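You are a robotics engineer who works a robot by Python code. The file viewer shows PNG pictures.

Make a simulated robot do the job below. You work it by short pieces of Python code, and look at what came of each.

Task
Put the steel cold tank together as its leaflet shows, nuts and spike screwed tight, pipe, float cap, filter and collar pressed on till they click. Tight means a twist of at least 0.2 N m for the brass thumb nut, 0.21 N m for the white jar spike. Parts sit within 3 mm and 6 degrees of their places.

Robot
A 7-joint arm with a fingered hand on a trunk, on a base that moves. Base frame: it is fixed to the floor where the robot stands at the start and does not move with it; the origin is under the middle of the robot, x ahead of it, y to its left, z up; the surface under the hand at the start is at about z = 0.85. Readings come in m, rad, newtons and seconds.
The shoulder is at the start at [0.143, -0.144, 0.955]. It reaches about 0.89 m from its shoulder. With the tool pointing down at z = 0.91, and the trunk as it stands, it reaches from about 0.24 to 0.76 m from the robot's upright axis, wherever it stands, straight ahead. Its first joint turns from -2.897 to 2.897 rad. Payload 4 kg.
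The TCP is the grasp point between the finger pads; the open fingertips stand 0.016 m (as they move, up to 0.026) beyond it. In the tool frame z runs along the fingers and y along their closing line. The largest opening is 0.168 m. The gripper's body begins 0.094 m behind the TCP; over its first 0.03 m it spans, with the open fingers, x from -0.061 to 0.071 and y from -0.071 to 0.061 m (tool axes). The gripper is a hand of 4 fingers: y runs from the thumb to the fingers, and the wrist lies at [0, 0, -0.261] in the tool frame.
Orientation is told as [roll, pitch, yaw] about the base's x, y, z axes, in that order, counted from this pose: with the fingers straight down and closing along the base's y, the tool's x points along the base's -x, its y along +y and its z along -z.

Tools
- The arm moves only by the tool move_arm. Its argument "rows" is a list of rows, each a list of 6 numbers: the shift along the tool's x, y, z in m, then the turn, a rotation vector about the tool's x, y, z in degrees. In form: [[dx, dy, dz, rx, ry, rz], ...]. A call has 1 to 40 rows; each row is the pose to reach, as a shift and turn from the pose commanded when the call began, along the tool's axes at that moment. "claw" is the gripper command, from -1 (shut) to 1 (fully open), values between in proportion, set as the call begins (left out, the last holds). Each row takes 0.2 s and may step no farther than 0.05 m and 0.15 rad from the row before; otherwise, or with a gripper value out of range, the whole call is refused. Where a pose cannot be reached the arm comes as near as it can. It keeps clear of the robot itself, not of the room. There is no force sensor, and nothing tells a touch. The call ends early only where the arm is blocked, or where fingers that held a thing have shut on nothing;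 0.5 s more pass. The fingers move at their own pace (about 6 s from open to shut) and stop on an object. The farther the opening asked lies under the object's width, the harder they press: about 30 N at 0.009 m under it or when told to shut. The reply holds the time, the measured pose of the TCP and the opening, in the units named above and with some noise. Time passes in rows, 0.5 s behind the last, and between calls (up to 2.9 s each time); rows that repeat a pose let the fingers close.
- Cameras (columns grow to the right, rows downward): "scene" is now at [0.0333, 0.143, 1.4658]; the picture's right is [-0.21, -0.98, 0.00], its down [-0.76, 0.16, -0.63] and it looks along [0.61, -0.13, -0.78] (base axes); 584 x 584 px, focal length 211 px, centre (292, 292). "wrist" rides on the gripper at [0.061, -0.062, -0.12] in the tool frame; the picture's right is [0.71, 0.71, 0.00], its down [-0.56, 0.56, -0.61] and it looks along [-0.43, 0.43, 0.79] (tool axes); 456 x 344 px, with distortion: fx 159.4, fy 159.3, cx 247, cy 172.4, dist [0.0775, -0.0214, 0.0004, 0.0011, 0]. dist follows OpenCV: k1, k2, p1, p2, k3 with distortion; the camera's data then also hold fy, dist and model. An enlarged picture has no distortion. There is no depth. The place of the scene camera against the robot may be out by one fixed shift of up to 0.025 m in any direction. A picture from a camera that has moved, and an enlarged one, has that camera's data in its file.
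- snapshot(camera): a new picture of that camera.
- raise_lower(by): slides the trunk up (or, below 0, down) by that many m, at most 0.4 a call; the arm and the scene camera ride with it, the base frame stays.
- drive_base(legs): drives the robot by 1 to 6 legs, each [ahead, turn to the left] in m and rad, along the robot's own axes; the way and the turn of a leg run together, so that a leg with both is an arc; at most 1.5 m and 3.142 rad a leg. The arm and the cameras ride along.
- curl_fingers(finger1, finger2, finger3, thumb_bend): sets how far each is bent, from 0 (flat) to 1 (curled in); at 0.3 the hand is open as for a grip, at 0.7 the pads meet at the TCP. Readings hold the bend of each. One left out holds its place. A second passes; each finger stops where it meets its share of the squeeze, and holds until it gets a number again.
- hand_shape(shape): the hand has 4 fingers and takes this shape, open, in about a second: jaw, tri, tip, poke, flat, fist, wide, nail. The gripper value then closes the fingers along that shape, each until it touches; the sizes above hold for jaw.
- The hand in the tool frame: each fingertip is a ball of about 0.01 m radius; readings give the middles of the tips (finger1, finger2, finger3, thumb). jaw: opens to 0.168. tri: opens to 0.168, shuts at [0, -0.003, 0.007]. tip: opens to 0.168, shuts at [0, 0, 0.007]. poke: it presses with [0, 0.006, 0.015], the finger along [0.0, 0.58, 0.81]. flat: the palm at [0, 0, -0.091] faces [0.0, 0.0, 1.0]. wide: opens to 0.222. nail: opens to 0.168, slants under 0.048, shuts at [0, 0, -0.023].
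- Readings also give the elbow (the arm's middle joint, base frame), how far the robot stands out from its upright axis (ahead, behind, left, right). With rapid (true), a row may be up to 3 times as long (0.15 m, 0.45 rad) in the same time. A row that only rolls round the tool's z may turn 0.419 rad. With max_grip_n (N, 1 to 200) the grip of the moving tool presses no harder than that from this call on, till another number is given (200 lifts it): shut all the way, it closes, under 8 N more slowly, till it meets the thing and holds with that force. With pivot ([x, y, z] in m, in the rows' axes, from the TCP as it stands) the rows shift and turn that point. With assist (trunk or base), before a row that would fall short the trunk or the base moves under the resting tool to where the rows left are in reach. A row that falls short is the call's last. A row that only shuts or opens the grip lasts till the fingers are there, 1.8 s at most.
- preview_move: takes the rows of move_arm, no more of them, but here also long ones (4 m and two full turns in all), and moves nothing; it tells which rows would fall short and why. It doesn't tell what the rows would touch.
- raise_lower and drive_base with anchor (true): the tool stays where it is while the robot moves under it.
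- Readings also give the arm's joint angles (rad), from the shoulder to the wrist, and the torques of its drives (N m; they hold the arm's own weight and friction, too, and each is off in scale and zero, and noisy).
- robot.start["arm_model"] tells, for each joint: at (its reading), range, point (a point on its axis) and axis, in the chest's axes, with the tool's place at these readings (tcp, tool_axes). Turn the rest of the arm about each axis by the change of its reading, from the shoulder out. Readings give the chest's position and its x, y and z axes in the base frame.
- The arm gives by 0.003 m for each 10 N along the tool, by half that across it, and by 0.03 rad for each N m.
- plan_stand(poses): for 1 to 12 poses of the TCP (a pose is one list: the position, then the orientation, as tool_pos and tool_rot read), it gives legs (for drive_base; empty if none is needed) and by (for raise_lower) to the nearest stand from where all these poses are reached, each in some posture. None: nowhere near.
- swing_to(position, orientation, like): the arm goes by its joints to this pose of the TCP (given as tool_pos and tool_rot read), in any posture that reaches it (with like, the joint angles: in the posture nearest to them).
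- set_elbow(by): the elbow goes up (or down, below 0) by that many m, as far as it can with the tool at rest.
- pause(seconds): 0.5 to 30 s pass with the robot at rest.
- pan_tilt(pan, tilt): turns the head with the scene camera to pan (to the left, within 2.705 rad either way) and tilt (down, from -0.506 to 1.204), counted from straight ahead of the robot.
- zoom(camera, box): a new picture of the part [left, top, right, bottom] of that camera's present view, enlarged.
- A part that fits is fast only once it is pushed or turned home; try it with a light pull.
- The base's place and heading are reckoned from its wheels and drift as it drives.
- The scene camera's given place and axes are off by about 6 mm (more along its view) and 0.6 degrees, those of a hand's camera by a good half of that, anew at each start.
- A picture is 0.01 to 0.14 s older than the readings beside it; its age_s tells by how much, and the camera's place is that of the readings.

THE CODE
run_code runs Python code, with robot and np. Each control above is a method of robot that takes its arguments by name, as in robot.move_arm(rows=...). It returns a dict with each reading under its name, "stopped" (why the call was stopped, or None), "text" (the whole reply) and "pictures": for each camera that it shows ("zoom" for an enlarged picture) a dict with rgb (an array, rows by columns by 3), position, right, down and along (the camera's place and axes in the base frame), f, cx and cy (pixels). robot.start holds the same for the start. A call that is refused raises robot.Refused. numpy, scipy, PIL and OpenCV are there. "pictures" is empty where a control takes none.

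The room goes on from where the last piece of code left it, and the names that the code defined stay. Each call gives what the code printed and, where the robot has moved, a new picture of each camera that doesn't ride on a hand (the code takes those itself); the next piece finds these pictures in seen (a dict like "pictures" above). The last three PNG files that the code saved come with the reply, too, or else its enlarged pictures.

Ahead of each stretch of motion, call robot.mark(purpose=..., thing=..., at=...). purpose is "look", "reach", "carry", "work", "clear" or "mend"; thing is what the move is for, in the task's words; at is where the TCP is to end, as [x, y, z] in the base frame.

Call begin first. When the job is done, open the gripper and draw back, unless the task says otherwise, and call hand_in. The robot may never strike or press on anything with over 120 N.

Request:
begin()

```text
The code runs in /workdir/runs/start0.
time: 0.0
tool_pos: [0.4239, -0.1664, 1.1129]
tool_rot: [0.0, 0.0, 0.001]
finger_gap: 0.1677
shape: jaw
bend: [0.3, 0.3, 0.3, 0.3]
fingertips: [[0.0931, 0.0001, 0.0072], [0.0, 0.0932, 0.0079], [-0.0933, 0.0003, 0.007], [-0.0003, -0.0933, 0.0073]]
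joint angles: [1.049, -0.967, -0.124, 1.56, -0.002, 1.707, -1.653]
joint torques: [0.76, -0.3, -7.58, -5.49, -0.16, 0.08, 0.08]
elbow: [0.1459, -0.143, 1.3007]
trunk travel left (down, up): [-0.518, 0.072]
robot x, y, heading: [-0.0003, 0.0027, 0.001]
stands out: [0.529, 0.255, 0.267, 0.273]
chest position: [0.0005, 0.0009, 1.0351]
chest axes: [[1.0, 0.0, 0.0], [0.0, 1.0, 0.0], [0.0, 0.0, 1.0]]
head pan, tilt: [-0.211, 0.89]
at 0 s; pictures: scene
```

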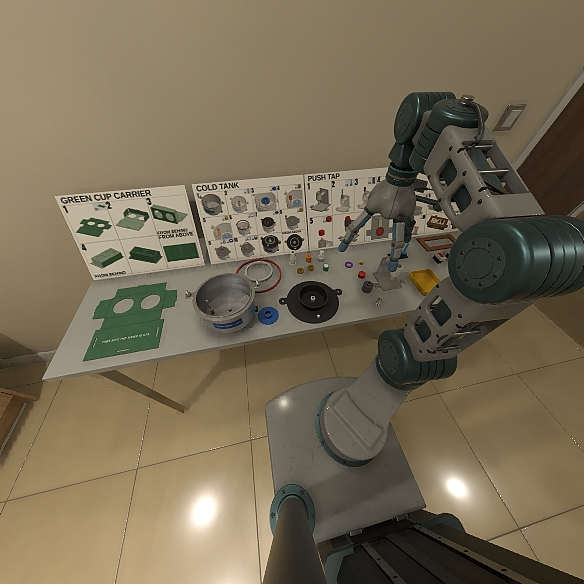

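```python
from PIL import Image
import json
def save(p,name):
    Image.fromarray(np.asarray(p['rgb']).astype('uint8')).save(name)
r=robot.zoom(camera='scene',box=[188,160,312,284]);save(r['pictures']['zoom'],'a.png')
print({k:v for k,v in r['pictures']['zoom'].items() if k!='rgb'}, r['pictures']['zoom']['rgb'].shape)
r=robot.zoom(camera='scene',box=[180,210,360,390]);save(r['pictures']['zoom'],'b.png')
print(robot.start.keys())
print(robot.start['arm_model'])
```

```text
{'position': array([0.0333, 0.143 , 1.4658]), 'right': array([-0.2098, -0.9777,  0.    ]), 'down': array([-0.7602,  0.1632, -0.6288]), 'along': array([ 0.6148, -0.1319, -0.7776]), 'f': 992.7, 'cx': 489.8, 'cy': 621.7, 'age_s': 0.046} (584, 584, 3)
dict_keys(['stopped', 'text', 'time', 'tool_pos', 'tool_rot', 'finger_gap', 'shape', 'bend', 'fingertips', 'joint angles', 'joint torques', 'elbow', 'trunk travel left (down, up)', 'robot x, y, heading', 'stands out', 'chest position', 'chest axes', 'head pan, tilt', 'pictures', 'arm_model'])
{'at': [1.04982, -0.96656, -0.12427, 1.5598, -0.00105, 1.70623, -1.653], 'range': [[-2.86234, 2.86234], [-2.35619, 2.35619], [-1.46608, 2.05949], [0.03491, 2.56563], [-1.46608, 1.46608], [-2.00713, 2.00713], [-3.00197, 3.00197]], 'point': [[0.06, 0.0, -0.1597], [0.1426, -0.1439, -0.0797], [0.1426, -0.1439, 0.0001], [0.1458, -0.1442, 0.2648], [0.3498, -0.1612, 0.3289], [0.4238, -0.1673, 0.339], [0.4238, -0.1673, 0.269]], 'axis': [[0.0, 0.0, -1.0], [0.0, 0.0, -1.0], [0.0832, 0.9965, 0.0], [0.0832, 0.9965, 0.0], [0.1344, -0.0112, -0.9909], [0.0821, 0.9966, -0.0002], [-0.0001, -0.0002, -1.0]], 'slides': [False, False, False, False, False, False, False], 'tcp': [0.4237, -0.1674, 0.0782], 'tool_axes': [[-1.0, 0.0, 0.0001], [0.0, 1.0, -0.0002], [-0.0001, -0.0002, -1.0]]}
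at 0 s; pictures: a.png, b.png
```

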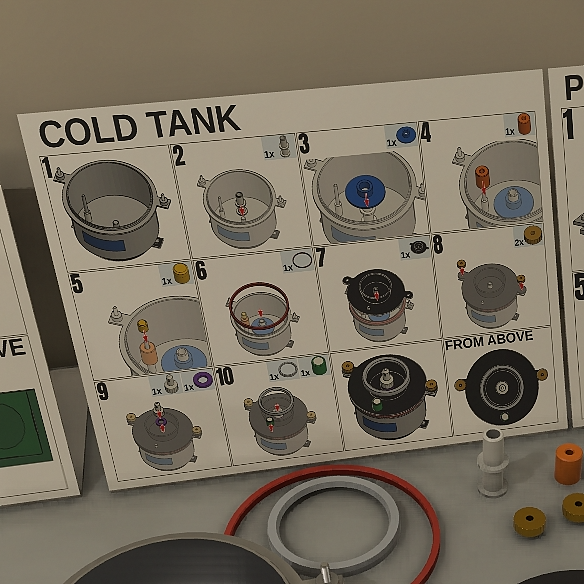

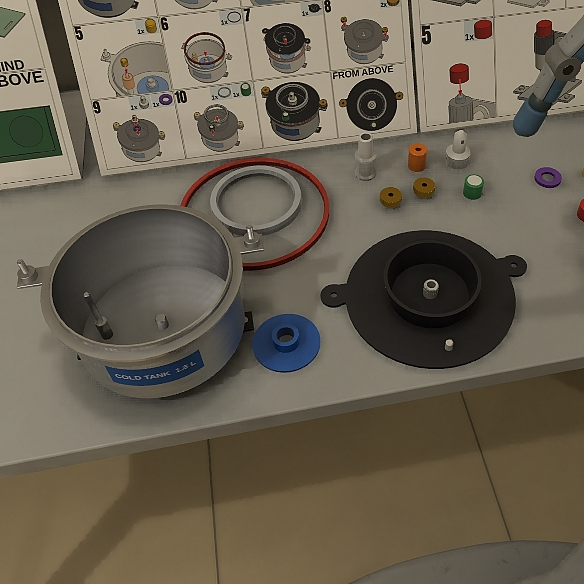

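```python
def zs(box,name,cam='scene',up=1):
    r=robot.zoom(camera=cam,box=box);p=r['pictures']['zoom']
    im=Image.fromarray(np.asarray(p['rgb']).astype('uint8'))
    if up!=1: im=im.resize((int(im.width*up),int(im.height*up)),Image.LANCZOS)
    im.save(name);return p
zs([192,180,252,240],'a.png',up=1.8)
zs([246,176,306,236],'b.png',up=1.8)
zs([198,212,258,272],'c.png',up=1.8)
```

```text
at 0 s; pictures: a.png, b.png, c.png
```

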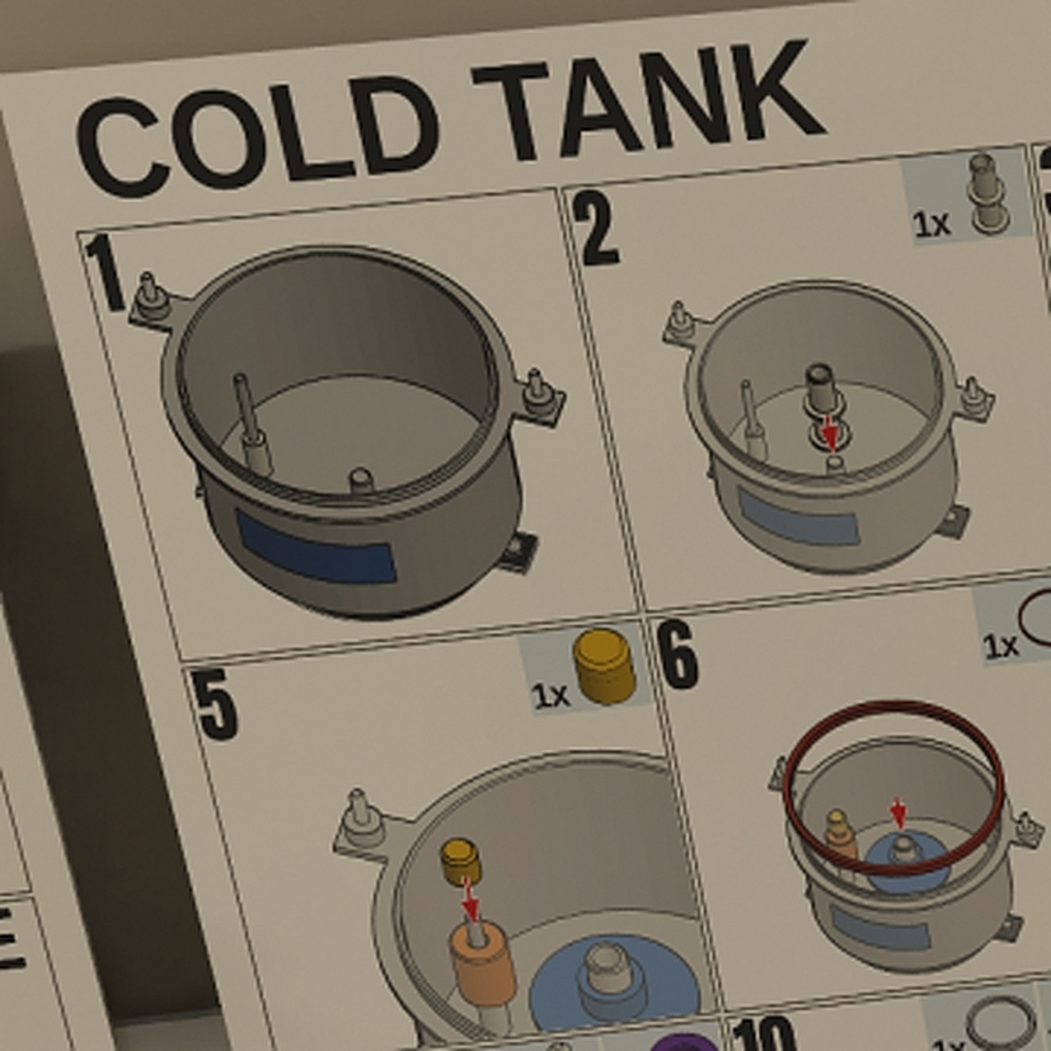

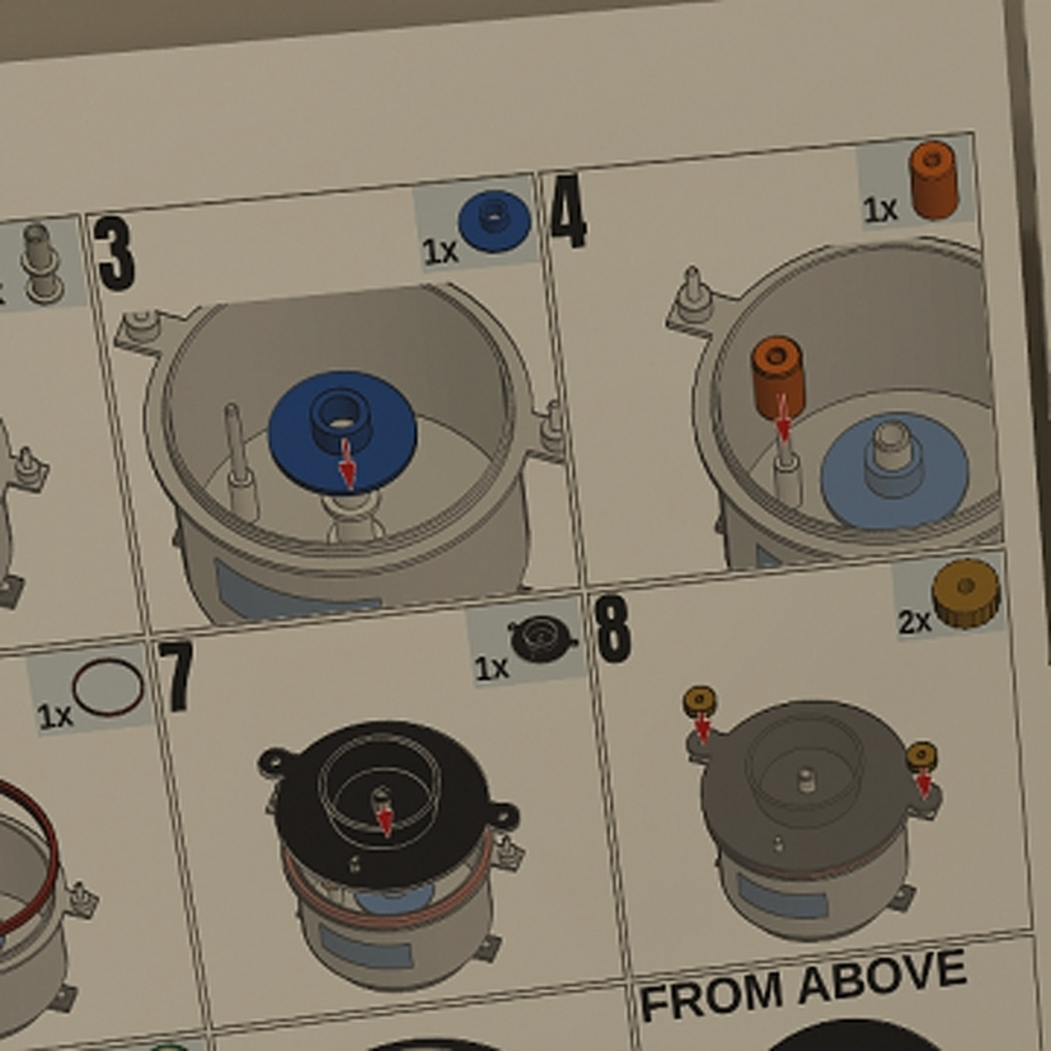

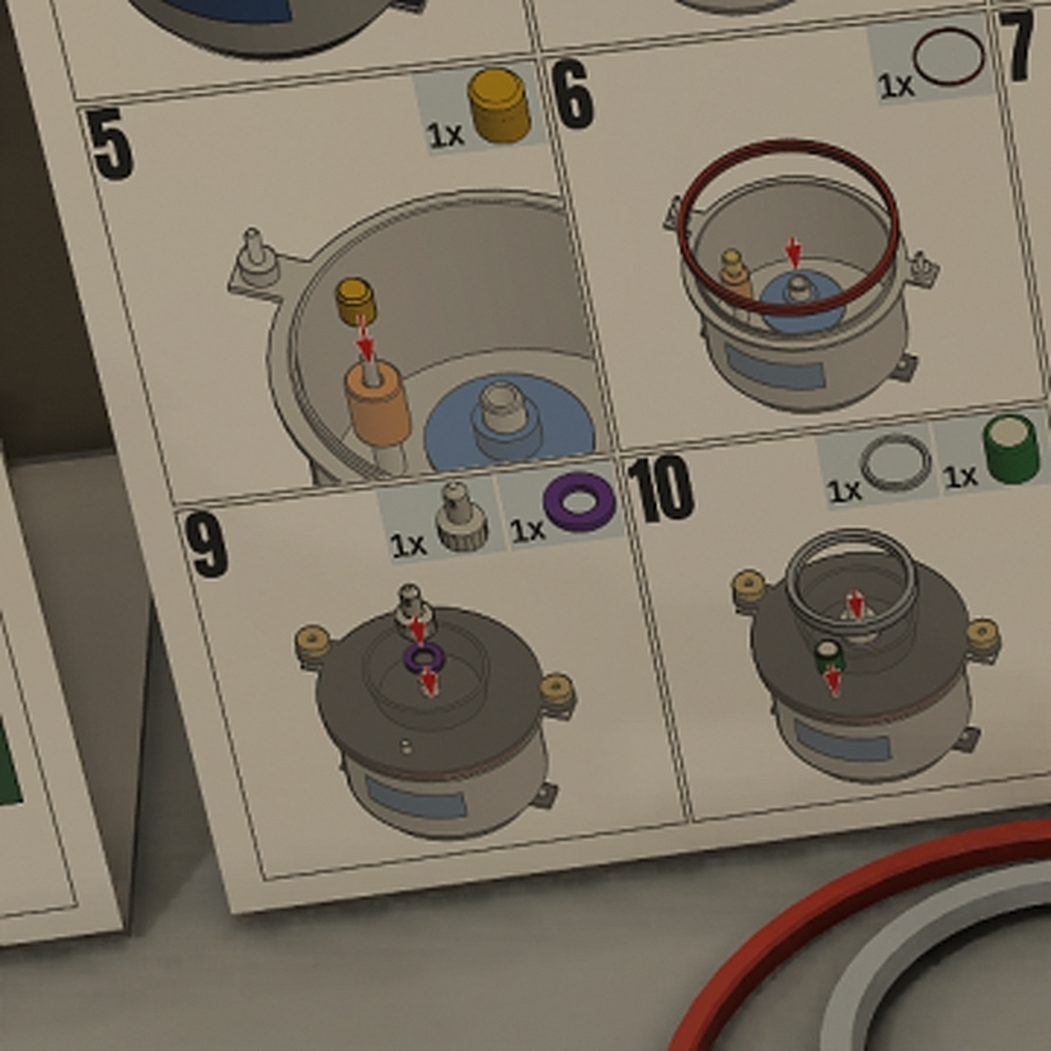

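```python
zs([250,208,310,268],'a.png',up=1.8)
zs([280,235,380,335],'b.png',up=1.8)
zs([180,245,290,355],'c.png',up=1.8)
```

```text
at 0 s; pictures: a.png, b.png, c.png
```

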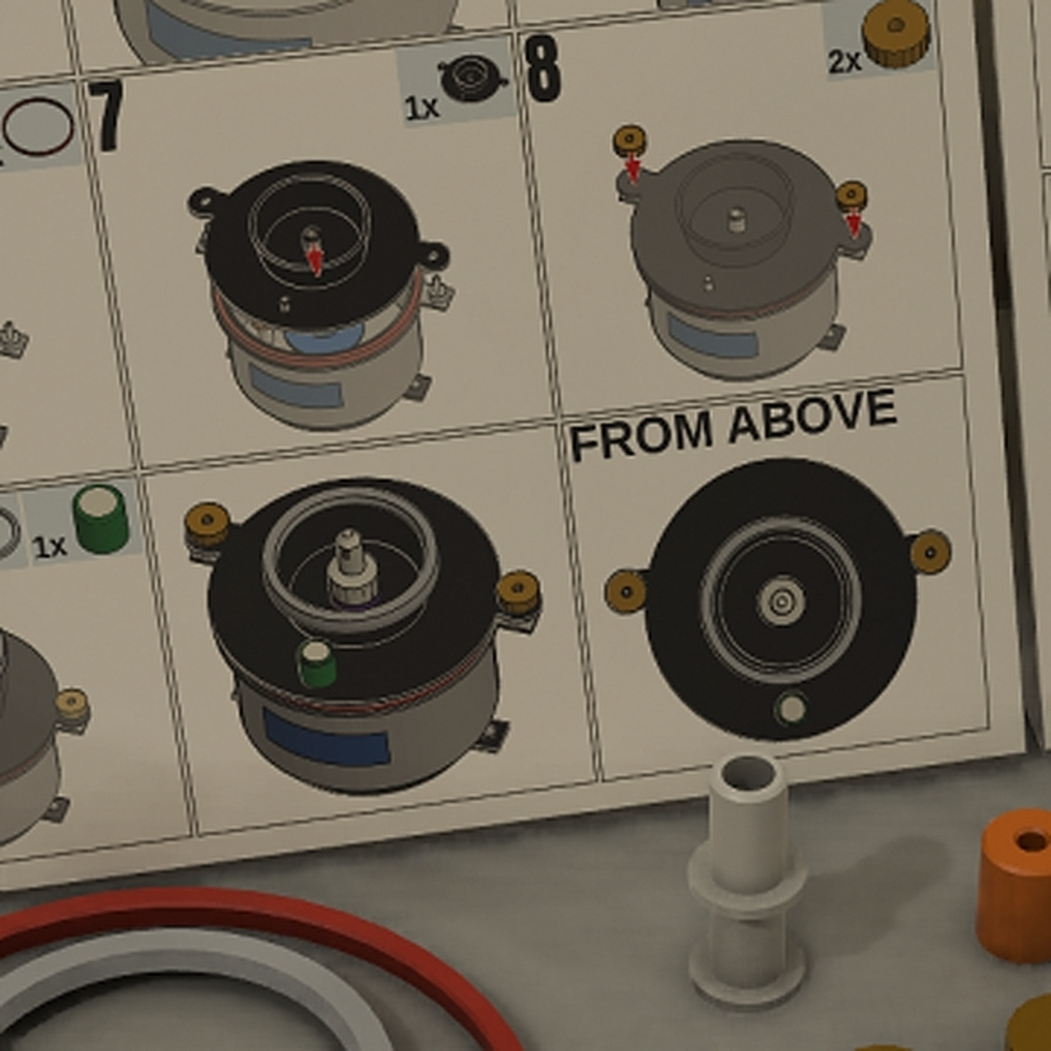

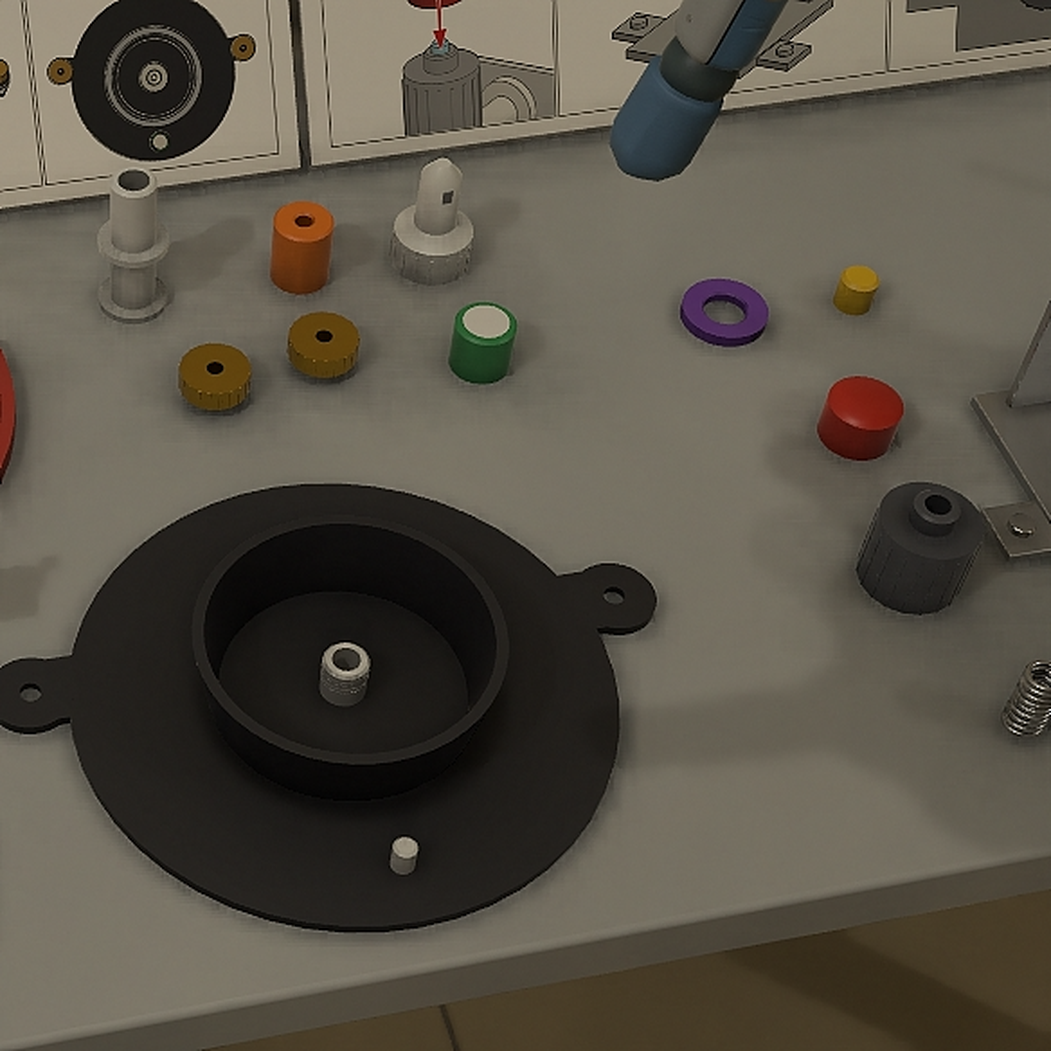

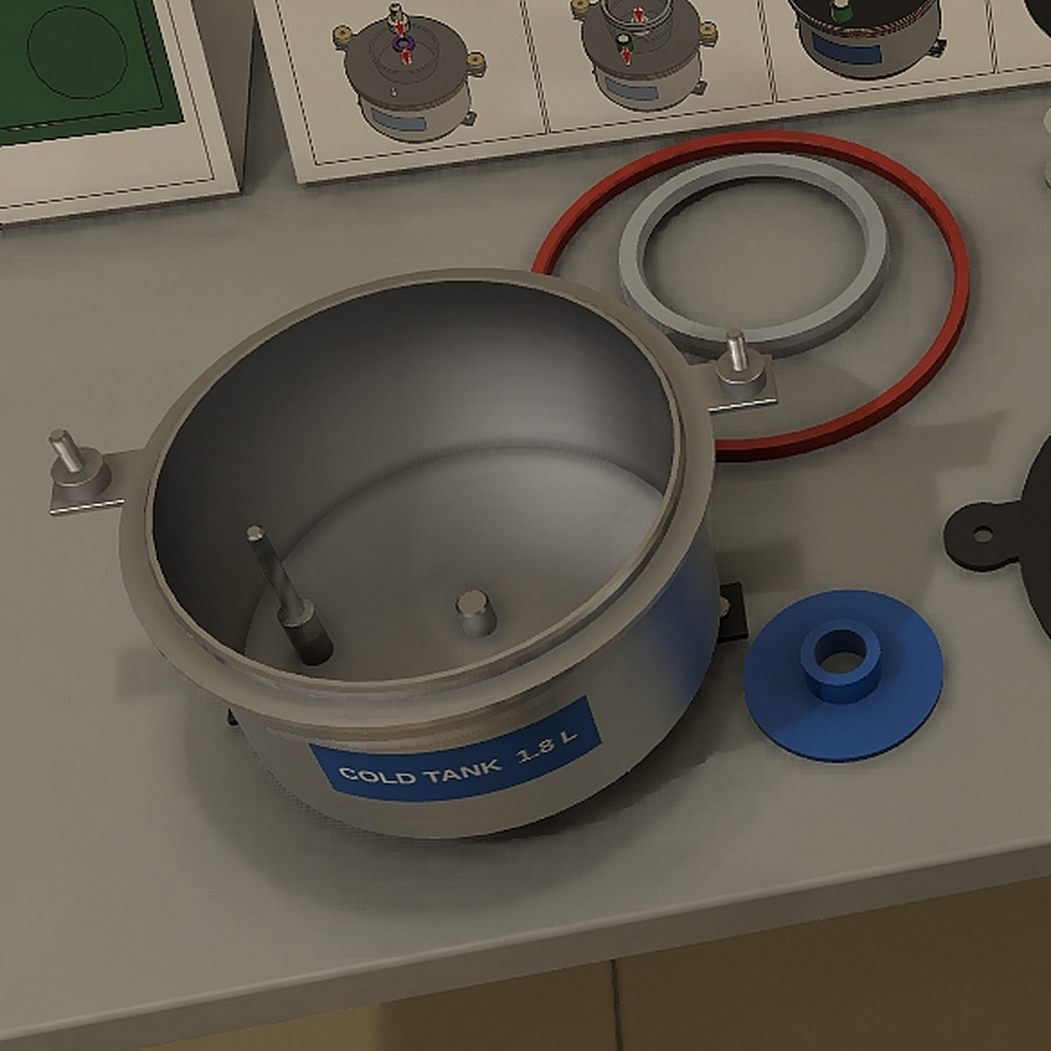

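```python
import cv2
from scipy.spatial.transform import Rotation as Rot
r=robot.snapshot(camera='wrist');print(r['text']);w0=r['pictures']['wrist']
print({k:v for k,v in w0.items() if k!='rgb'})
Image.fromarray(w0['rgb']).resize((1368,1032),Image.LANCZOS).save('a.png')
s0=robot.start['pictures']['scene']
def ray(p,u,v):
    if 'dist' in p and p['dist'] is not None:
        K=np.array([[p['f'],0,p['cx']],[0,p.get('fy',p['f']),p['cy']],[0,0,1.]])
        x,y=cv2.undistortPointsIter(np.array([[[u,v]]],float),K,np.array(p['dist'],float),None,None,(3,100,1e-10))[0,0]
    else: x,y=(u-p['cx'])/p['f'],(v-p['cy'])/p['f']
    d=np.array(p['right'])*x+np.array(p['down'])*y+np.array(p['along'])
    return np.array(p['position']),d/np.linalg.norm(d)
def hit(p,u,v,z):
    o,d=ray(p,u,v);return o+d*(z-o[2])/d[2]
for n,(u,v) in dict(pipe=(292.6,263.5),tank=(230,310),blue=(268,316),lid=(313,302),yellow=(361,263.5),ring=(258,276)).items(): print(n,hit(s0,u,v,.85))
zs([320,160,440,280],'b.png',up=1.8)
```

```text
taken
{'position': array([ 0.3631, -0.2306,  1.2326]), 'right': array([-0.706 ,  0.7082, -0.0009]), 'down': array([0.5586, 0.5576, 0.614 ]), 'along': array([ 0.4354,  0.433 , -0.7893]), 'f': 159.4, 'cx': 247.0, 'cy': 172.4, 'fy': 159.3, 'dist': array([ 0.0775, -0.0214,  0.0004,  0.0011,  0.    ]), 'model': 'radial', 'age_s': 0.049}
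pipe [0.67078998 0.00363115 0.85      ]
tank [0.48635236 0.26863106 0.85      ]
blue [0.43368768 0.14154514 0.85      ]
lid [ 0.45874413 -0.02597433  0.85      ]
yellow [ 0.61026195 -0.27843868  0.85      ]
ring [0.62924388 0.15431113 0.85      ]
at 0 s; pictures: a.png, b.png
```

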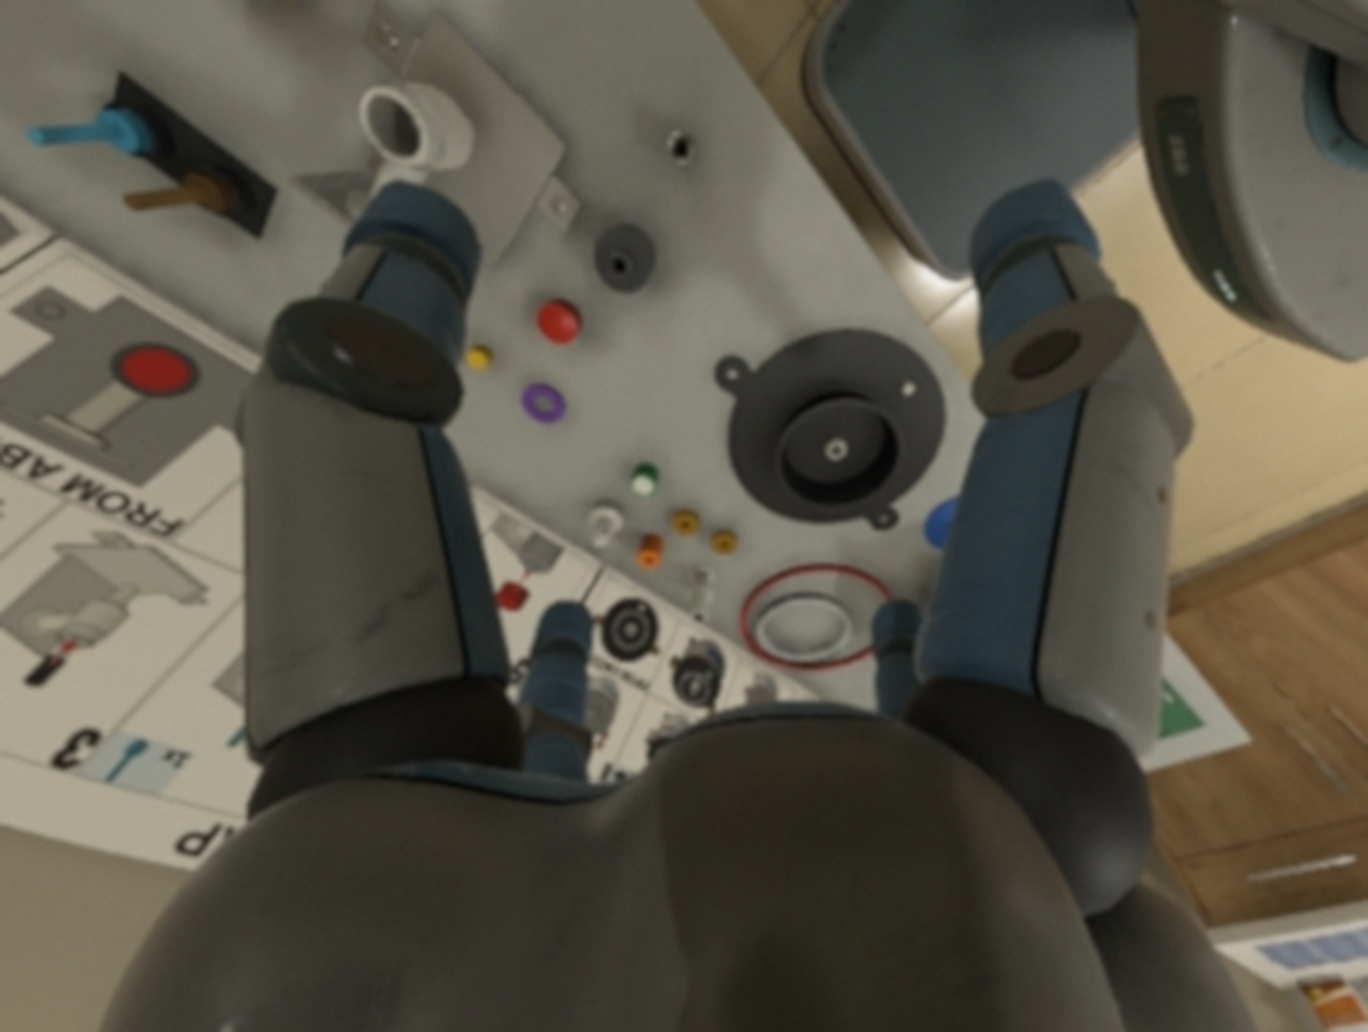

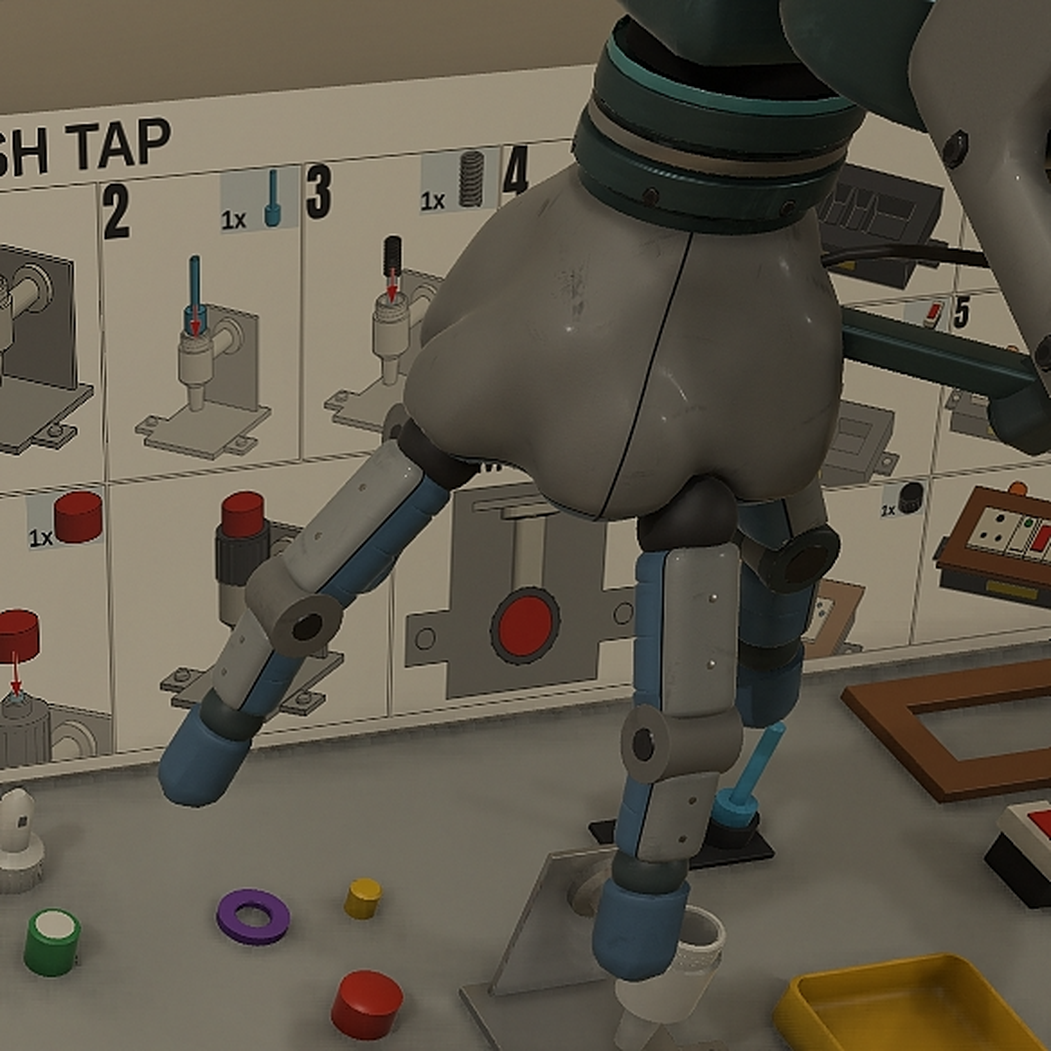

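```python
import pickle,copy
def proj(p,X):
    X=np.atleast_2d(np.array(X,float))-np.array(p['position'])
    z=X@np.array(p['along']);x=X@np.array(p['right'])/z;y=X@np.array(p['down'])/z
    if p.get('dist') is not None:
        k1,k2,p1,p2,k3=p['dist'];r2=x*x+y*y;q=1+k1*r2+k2*r2**2+k3*r2**3
        x,y=x*q+2*p1*x*y+p2*(r2+2*x*x),y*q+p1*(r2+2*y*y)+2*p2*x*y
    return np.stack([p['cx']+p['f']*x,p['cy']+p.get('fy',p['f'])*y],1)
r=robot.zoom(camera='wrist',box=[185,145,261,202]);print(r.keys(),r['text']);p=r['pictures']['zoom']
print({k:v for k,v in p.items() if k!='rgb'},p['rgb'].shape)
Image.fromarray(p['rgb']).resize((p['rgb'].shape[1]*2,p['rgb'].shape[0]*2),Image.LANCZOS).save('a.png')
r=robot.zoom(camera='wrist',box=[235,100,321,186]);p=r['pictures']['zoom']
print({k:v for k,v in p.items() if k!='rgb'},p['rgb'].shape)
Image.fromarray(p['rgb']).resize((p['rgb'].shape[1]*2,p['rgb'].shape[0]*2),Image.LANCZOS).save('b.png')
for i in range(4):
    p=robot.snapshot(camera='wrist')['pictures']['wrist'];print(p['position'],p['along'],p['right'])
for i in range(3):
    p=robot.snapshot(camera='scene')['pictures']['scene'];print(p['position'],p['along'],p['right'])
print(robot.preview_move(rows=[[-0.245,0.17,0.1,0,0,0],[-0.245,0.17,0.22,0,0,0],[-0.06,0.43,0.1,0,0,0],[-0.06,0.43,0.22,0,0,0]]))
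print([m for m in dir(robot) if not m.startswith('_')])
```

```text
dict_keys(['stopped', 'text', '6.05 times; it has an f, cx and cy of its own', 'pictures']) 6.05 times; it has an f, cx and cy of its own
{'position': array([ 0.3631, -0.2306,  1.2326]), 'right': array([-0.706 ,  0.7082, -0.0009]), 'down': array([0.5586, 0.5576, 0.614 ]), 'along': array([ 0.4354,  0.433 , -0.7893]), 'f': 964.1, 'cx': 371.0, 'cy': 166.9, 'age_s': 0.049} (347, 456, 3)
{'position': array([ 0.3631, -0.2306,  1.2326]), 'right': array([-0.706 ,  0.7082, -0.0009]), 'down': array([0.5586, 0.5576, 0.614 ]), 'along': array([ 0.4354,  0.433 , -0.7893]), 'f': 650.5, 'cx': 103.9, 'cy': 291.2, 'age_s': 0.049} (347, 456, 3)
[ 0.3631 -0.2306  1.2326] [ 0.4354  0.433  -0.7893] [-0.706   0.7082 -0.0009]
[ 0.3631 -0.2306  1.2326] [ 0.4354  0.433  -0.7893] [-0.706   0.7082 -0.0009]
[ 0.3631 -0.2306  1.2326] [ 0.4354  0.433  -0.7893] [-0.706   0.7082 -0.0009]
[ 0.3631 -0.2306  1.2326] [ 0.4354  0.433  -0.7893] [-0.706   0.7082 -0.0009]
[0.0333 0.143  1.4658] [ 0.6148 -0.1319 -0.7776] [-0.2098 -0.9777  0.    ]
[0.0333 0.143  1.4658] [ 0.6148 -0.1319 -0.7776] [-0.2098 -0.9777  0.    ]
[0.0333 0.143  1.4658] [ 0.6148 -0.1319 -0.7776] [-0.2098 -0.9777  0.    ]
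{'stopped': None, 'text': 'every row is in reach\nfingertips at the last pose, as now bent (base frame): [[0.391, 0.263, 0.886], [0.484, 0.356, 0.886], [0.577, 0.263, 0.886], [0.484, 0.17, 0.886]]', 'every row is in reach': '', 'fingertips at the last pose, as now bent (base frame)': [[0.391, 0.263, 0.886], [0.484, 0.356, 0.886], [0.577, 0.263, 0.886], [0.484, 0.17, 0.886]], 'pictures': {}}
['Refused', 'start']
at 0 s; pictures: scene, a.png, b.png
```

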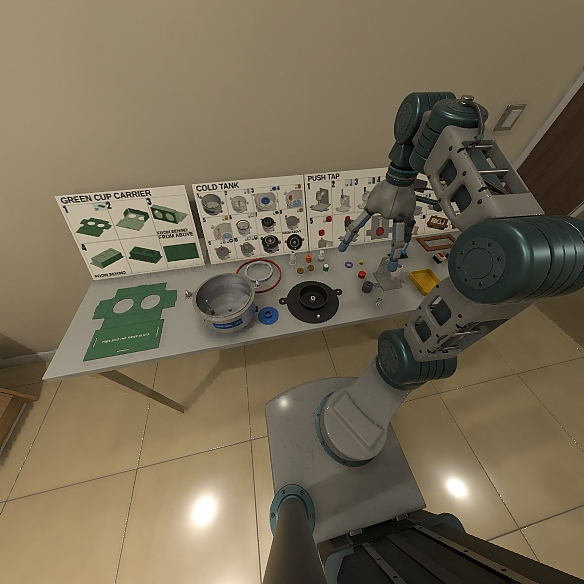

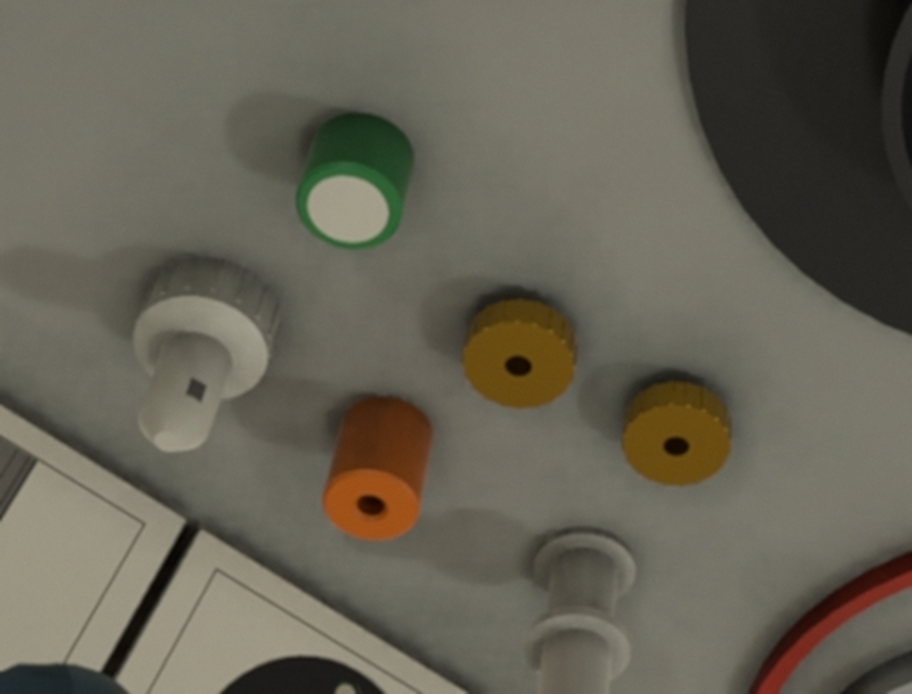

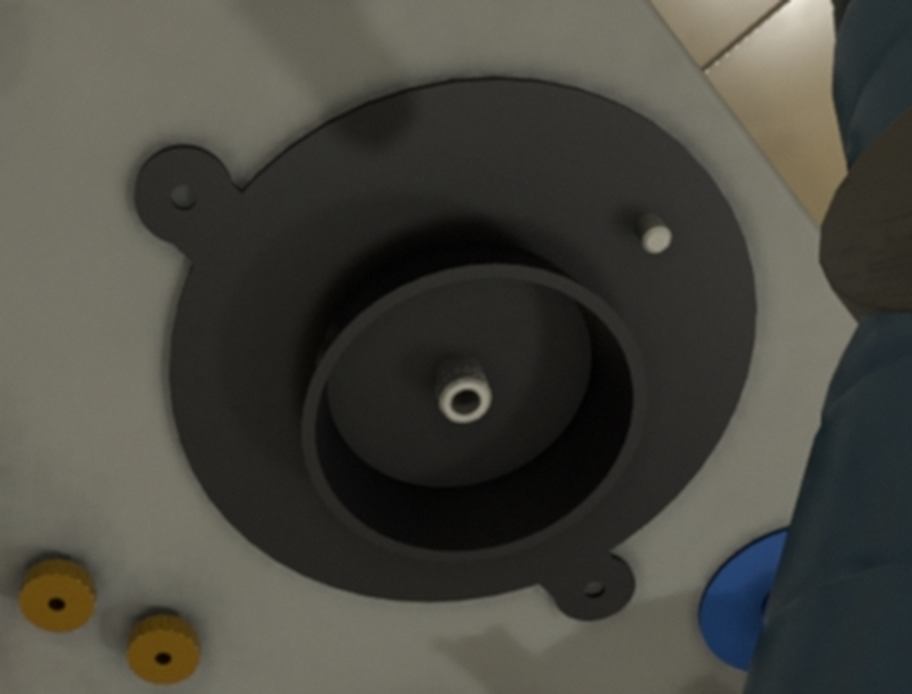

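```python
from PIL import ImageDraw
from scipy.optimize import least_squares
from scipy import ndimage as ndi
np.set_printoptions(precision=4,suppress=True,linewidth=150)
IM={}
def full(cam):
    return robot.snapshot(camera=cam)['pictures'][cam]
def look(cam,X,k=6,name=None,base=None):
    b=base if base is not None else full(cam)
    u,v=proj(b,X)[0];H,W=b['rgb'].shape[:2]
    w,h=W/k/2,H/k/2
    u=min(max(u,w),W-w);v=min(max(v,h),H-h)
    p=robot.zoom(camera=cam,box=[float(u-w),float(v-h),float(u+w),float(v+h)])['pictures']['zoom']
    p['cam']=cam
    if name: IM[name]=p
    return p
def circ(c,r,n=90,a0=0,a1=360):
    t=np.radians(np.linspace(a0,a1,n));return np.array(c)+r*np.stack([np.cos(t),np.sin(t),0*t],1)
def render(p,up=2,curves=(),pts=(),grid=False,gamma=1):
    a=np.asarray(p['rgb']).astype(float)
    a=(255*(a/255)**gamma).astype('uint8')
    im=Image.fromarray(a);im=im.resize((int(im.width*up),int(im.height*up)),Image.BICUBIC);d=ImageDraw.Draw(im)
    for c in curves:
        for q in (proj(p,c)+.5)*up: d.point((q[0],q[1]),fill=(0,255,255));d.point((q[0]-1,q[1]),fill=(0,255,255))
    for q in pts:
        q=(np.array(q)+.5)*up;d.ellipse([q[0]-1,q[1]-1,q[0]+1,q[1]+1],fill=(255,0,255))
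    return im
def sheet(ims,name,cols=2):
    w=max(i.width for i in ims);h=max(i.height for i in ims);rows=(len(ims)+cols-1)//cols
    S=Image.new('RGB',(w*min(cols,len(ims)),h*rows))
    for k,i in enumerate(ims):S.paste(i,(k%cols*w,k//cols*h))
    S.save(name)
look('scene',[.64,-.07,.86],name='s0_small',base=s0)
look('scene',[.60,-.24,.86],name='s0_yel',base=s0)
look('scene',[.459,-.026,.86],name='s0_lid',base=s0)
look('scene',[.46,.245,.90],name='s0_tank',base=s0)
look('scene',[.55,.15,.85],name='s0_ring',base=s0)
look('scene',[.424,-.167,1.11],name='s0_hand',base=s0)
look('wrist',[.645,-.055,.87],name='w0_small',base=w0)
look('wrist',[.60,-.24,.86],name='w0_yel',base=w0)
look('wrist',[.459,-.036,.86],k=4.5,name='w0_lid',base=w0)
look('wrist',[.63,.15,.85],name='w0_ring',base=w0)
sheet([render(IM[n],1.5) for n in ['s0_small','s0_yel','s0_lid','s0_hand']],'a.png')
sheet([render(IM[n],2) for n in ['w0_small','w0_yel','w0_lid','w0_ring']],'b.png')
sheet([render(IM[n],1.5) for n in ['s0_tank','s0_ring']],'c.png')
```

```text
at 0 s; pictures: a.png, b.png, c.png
```

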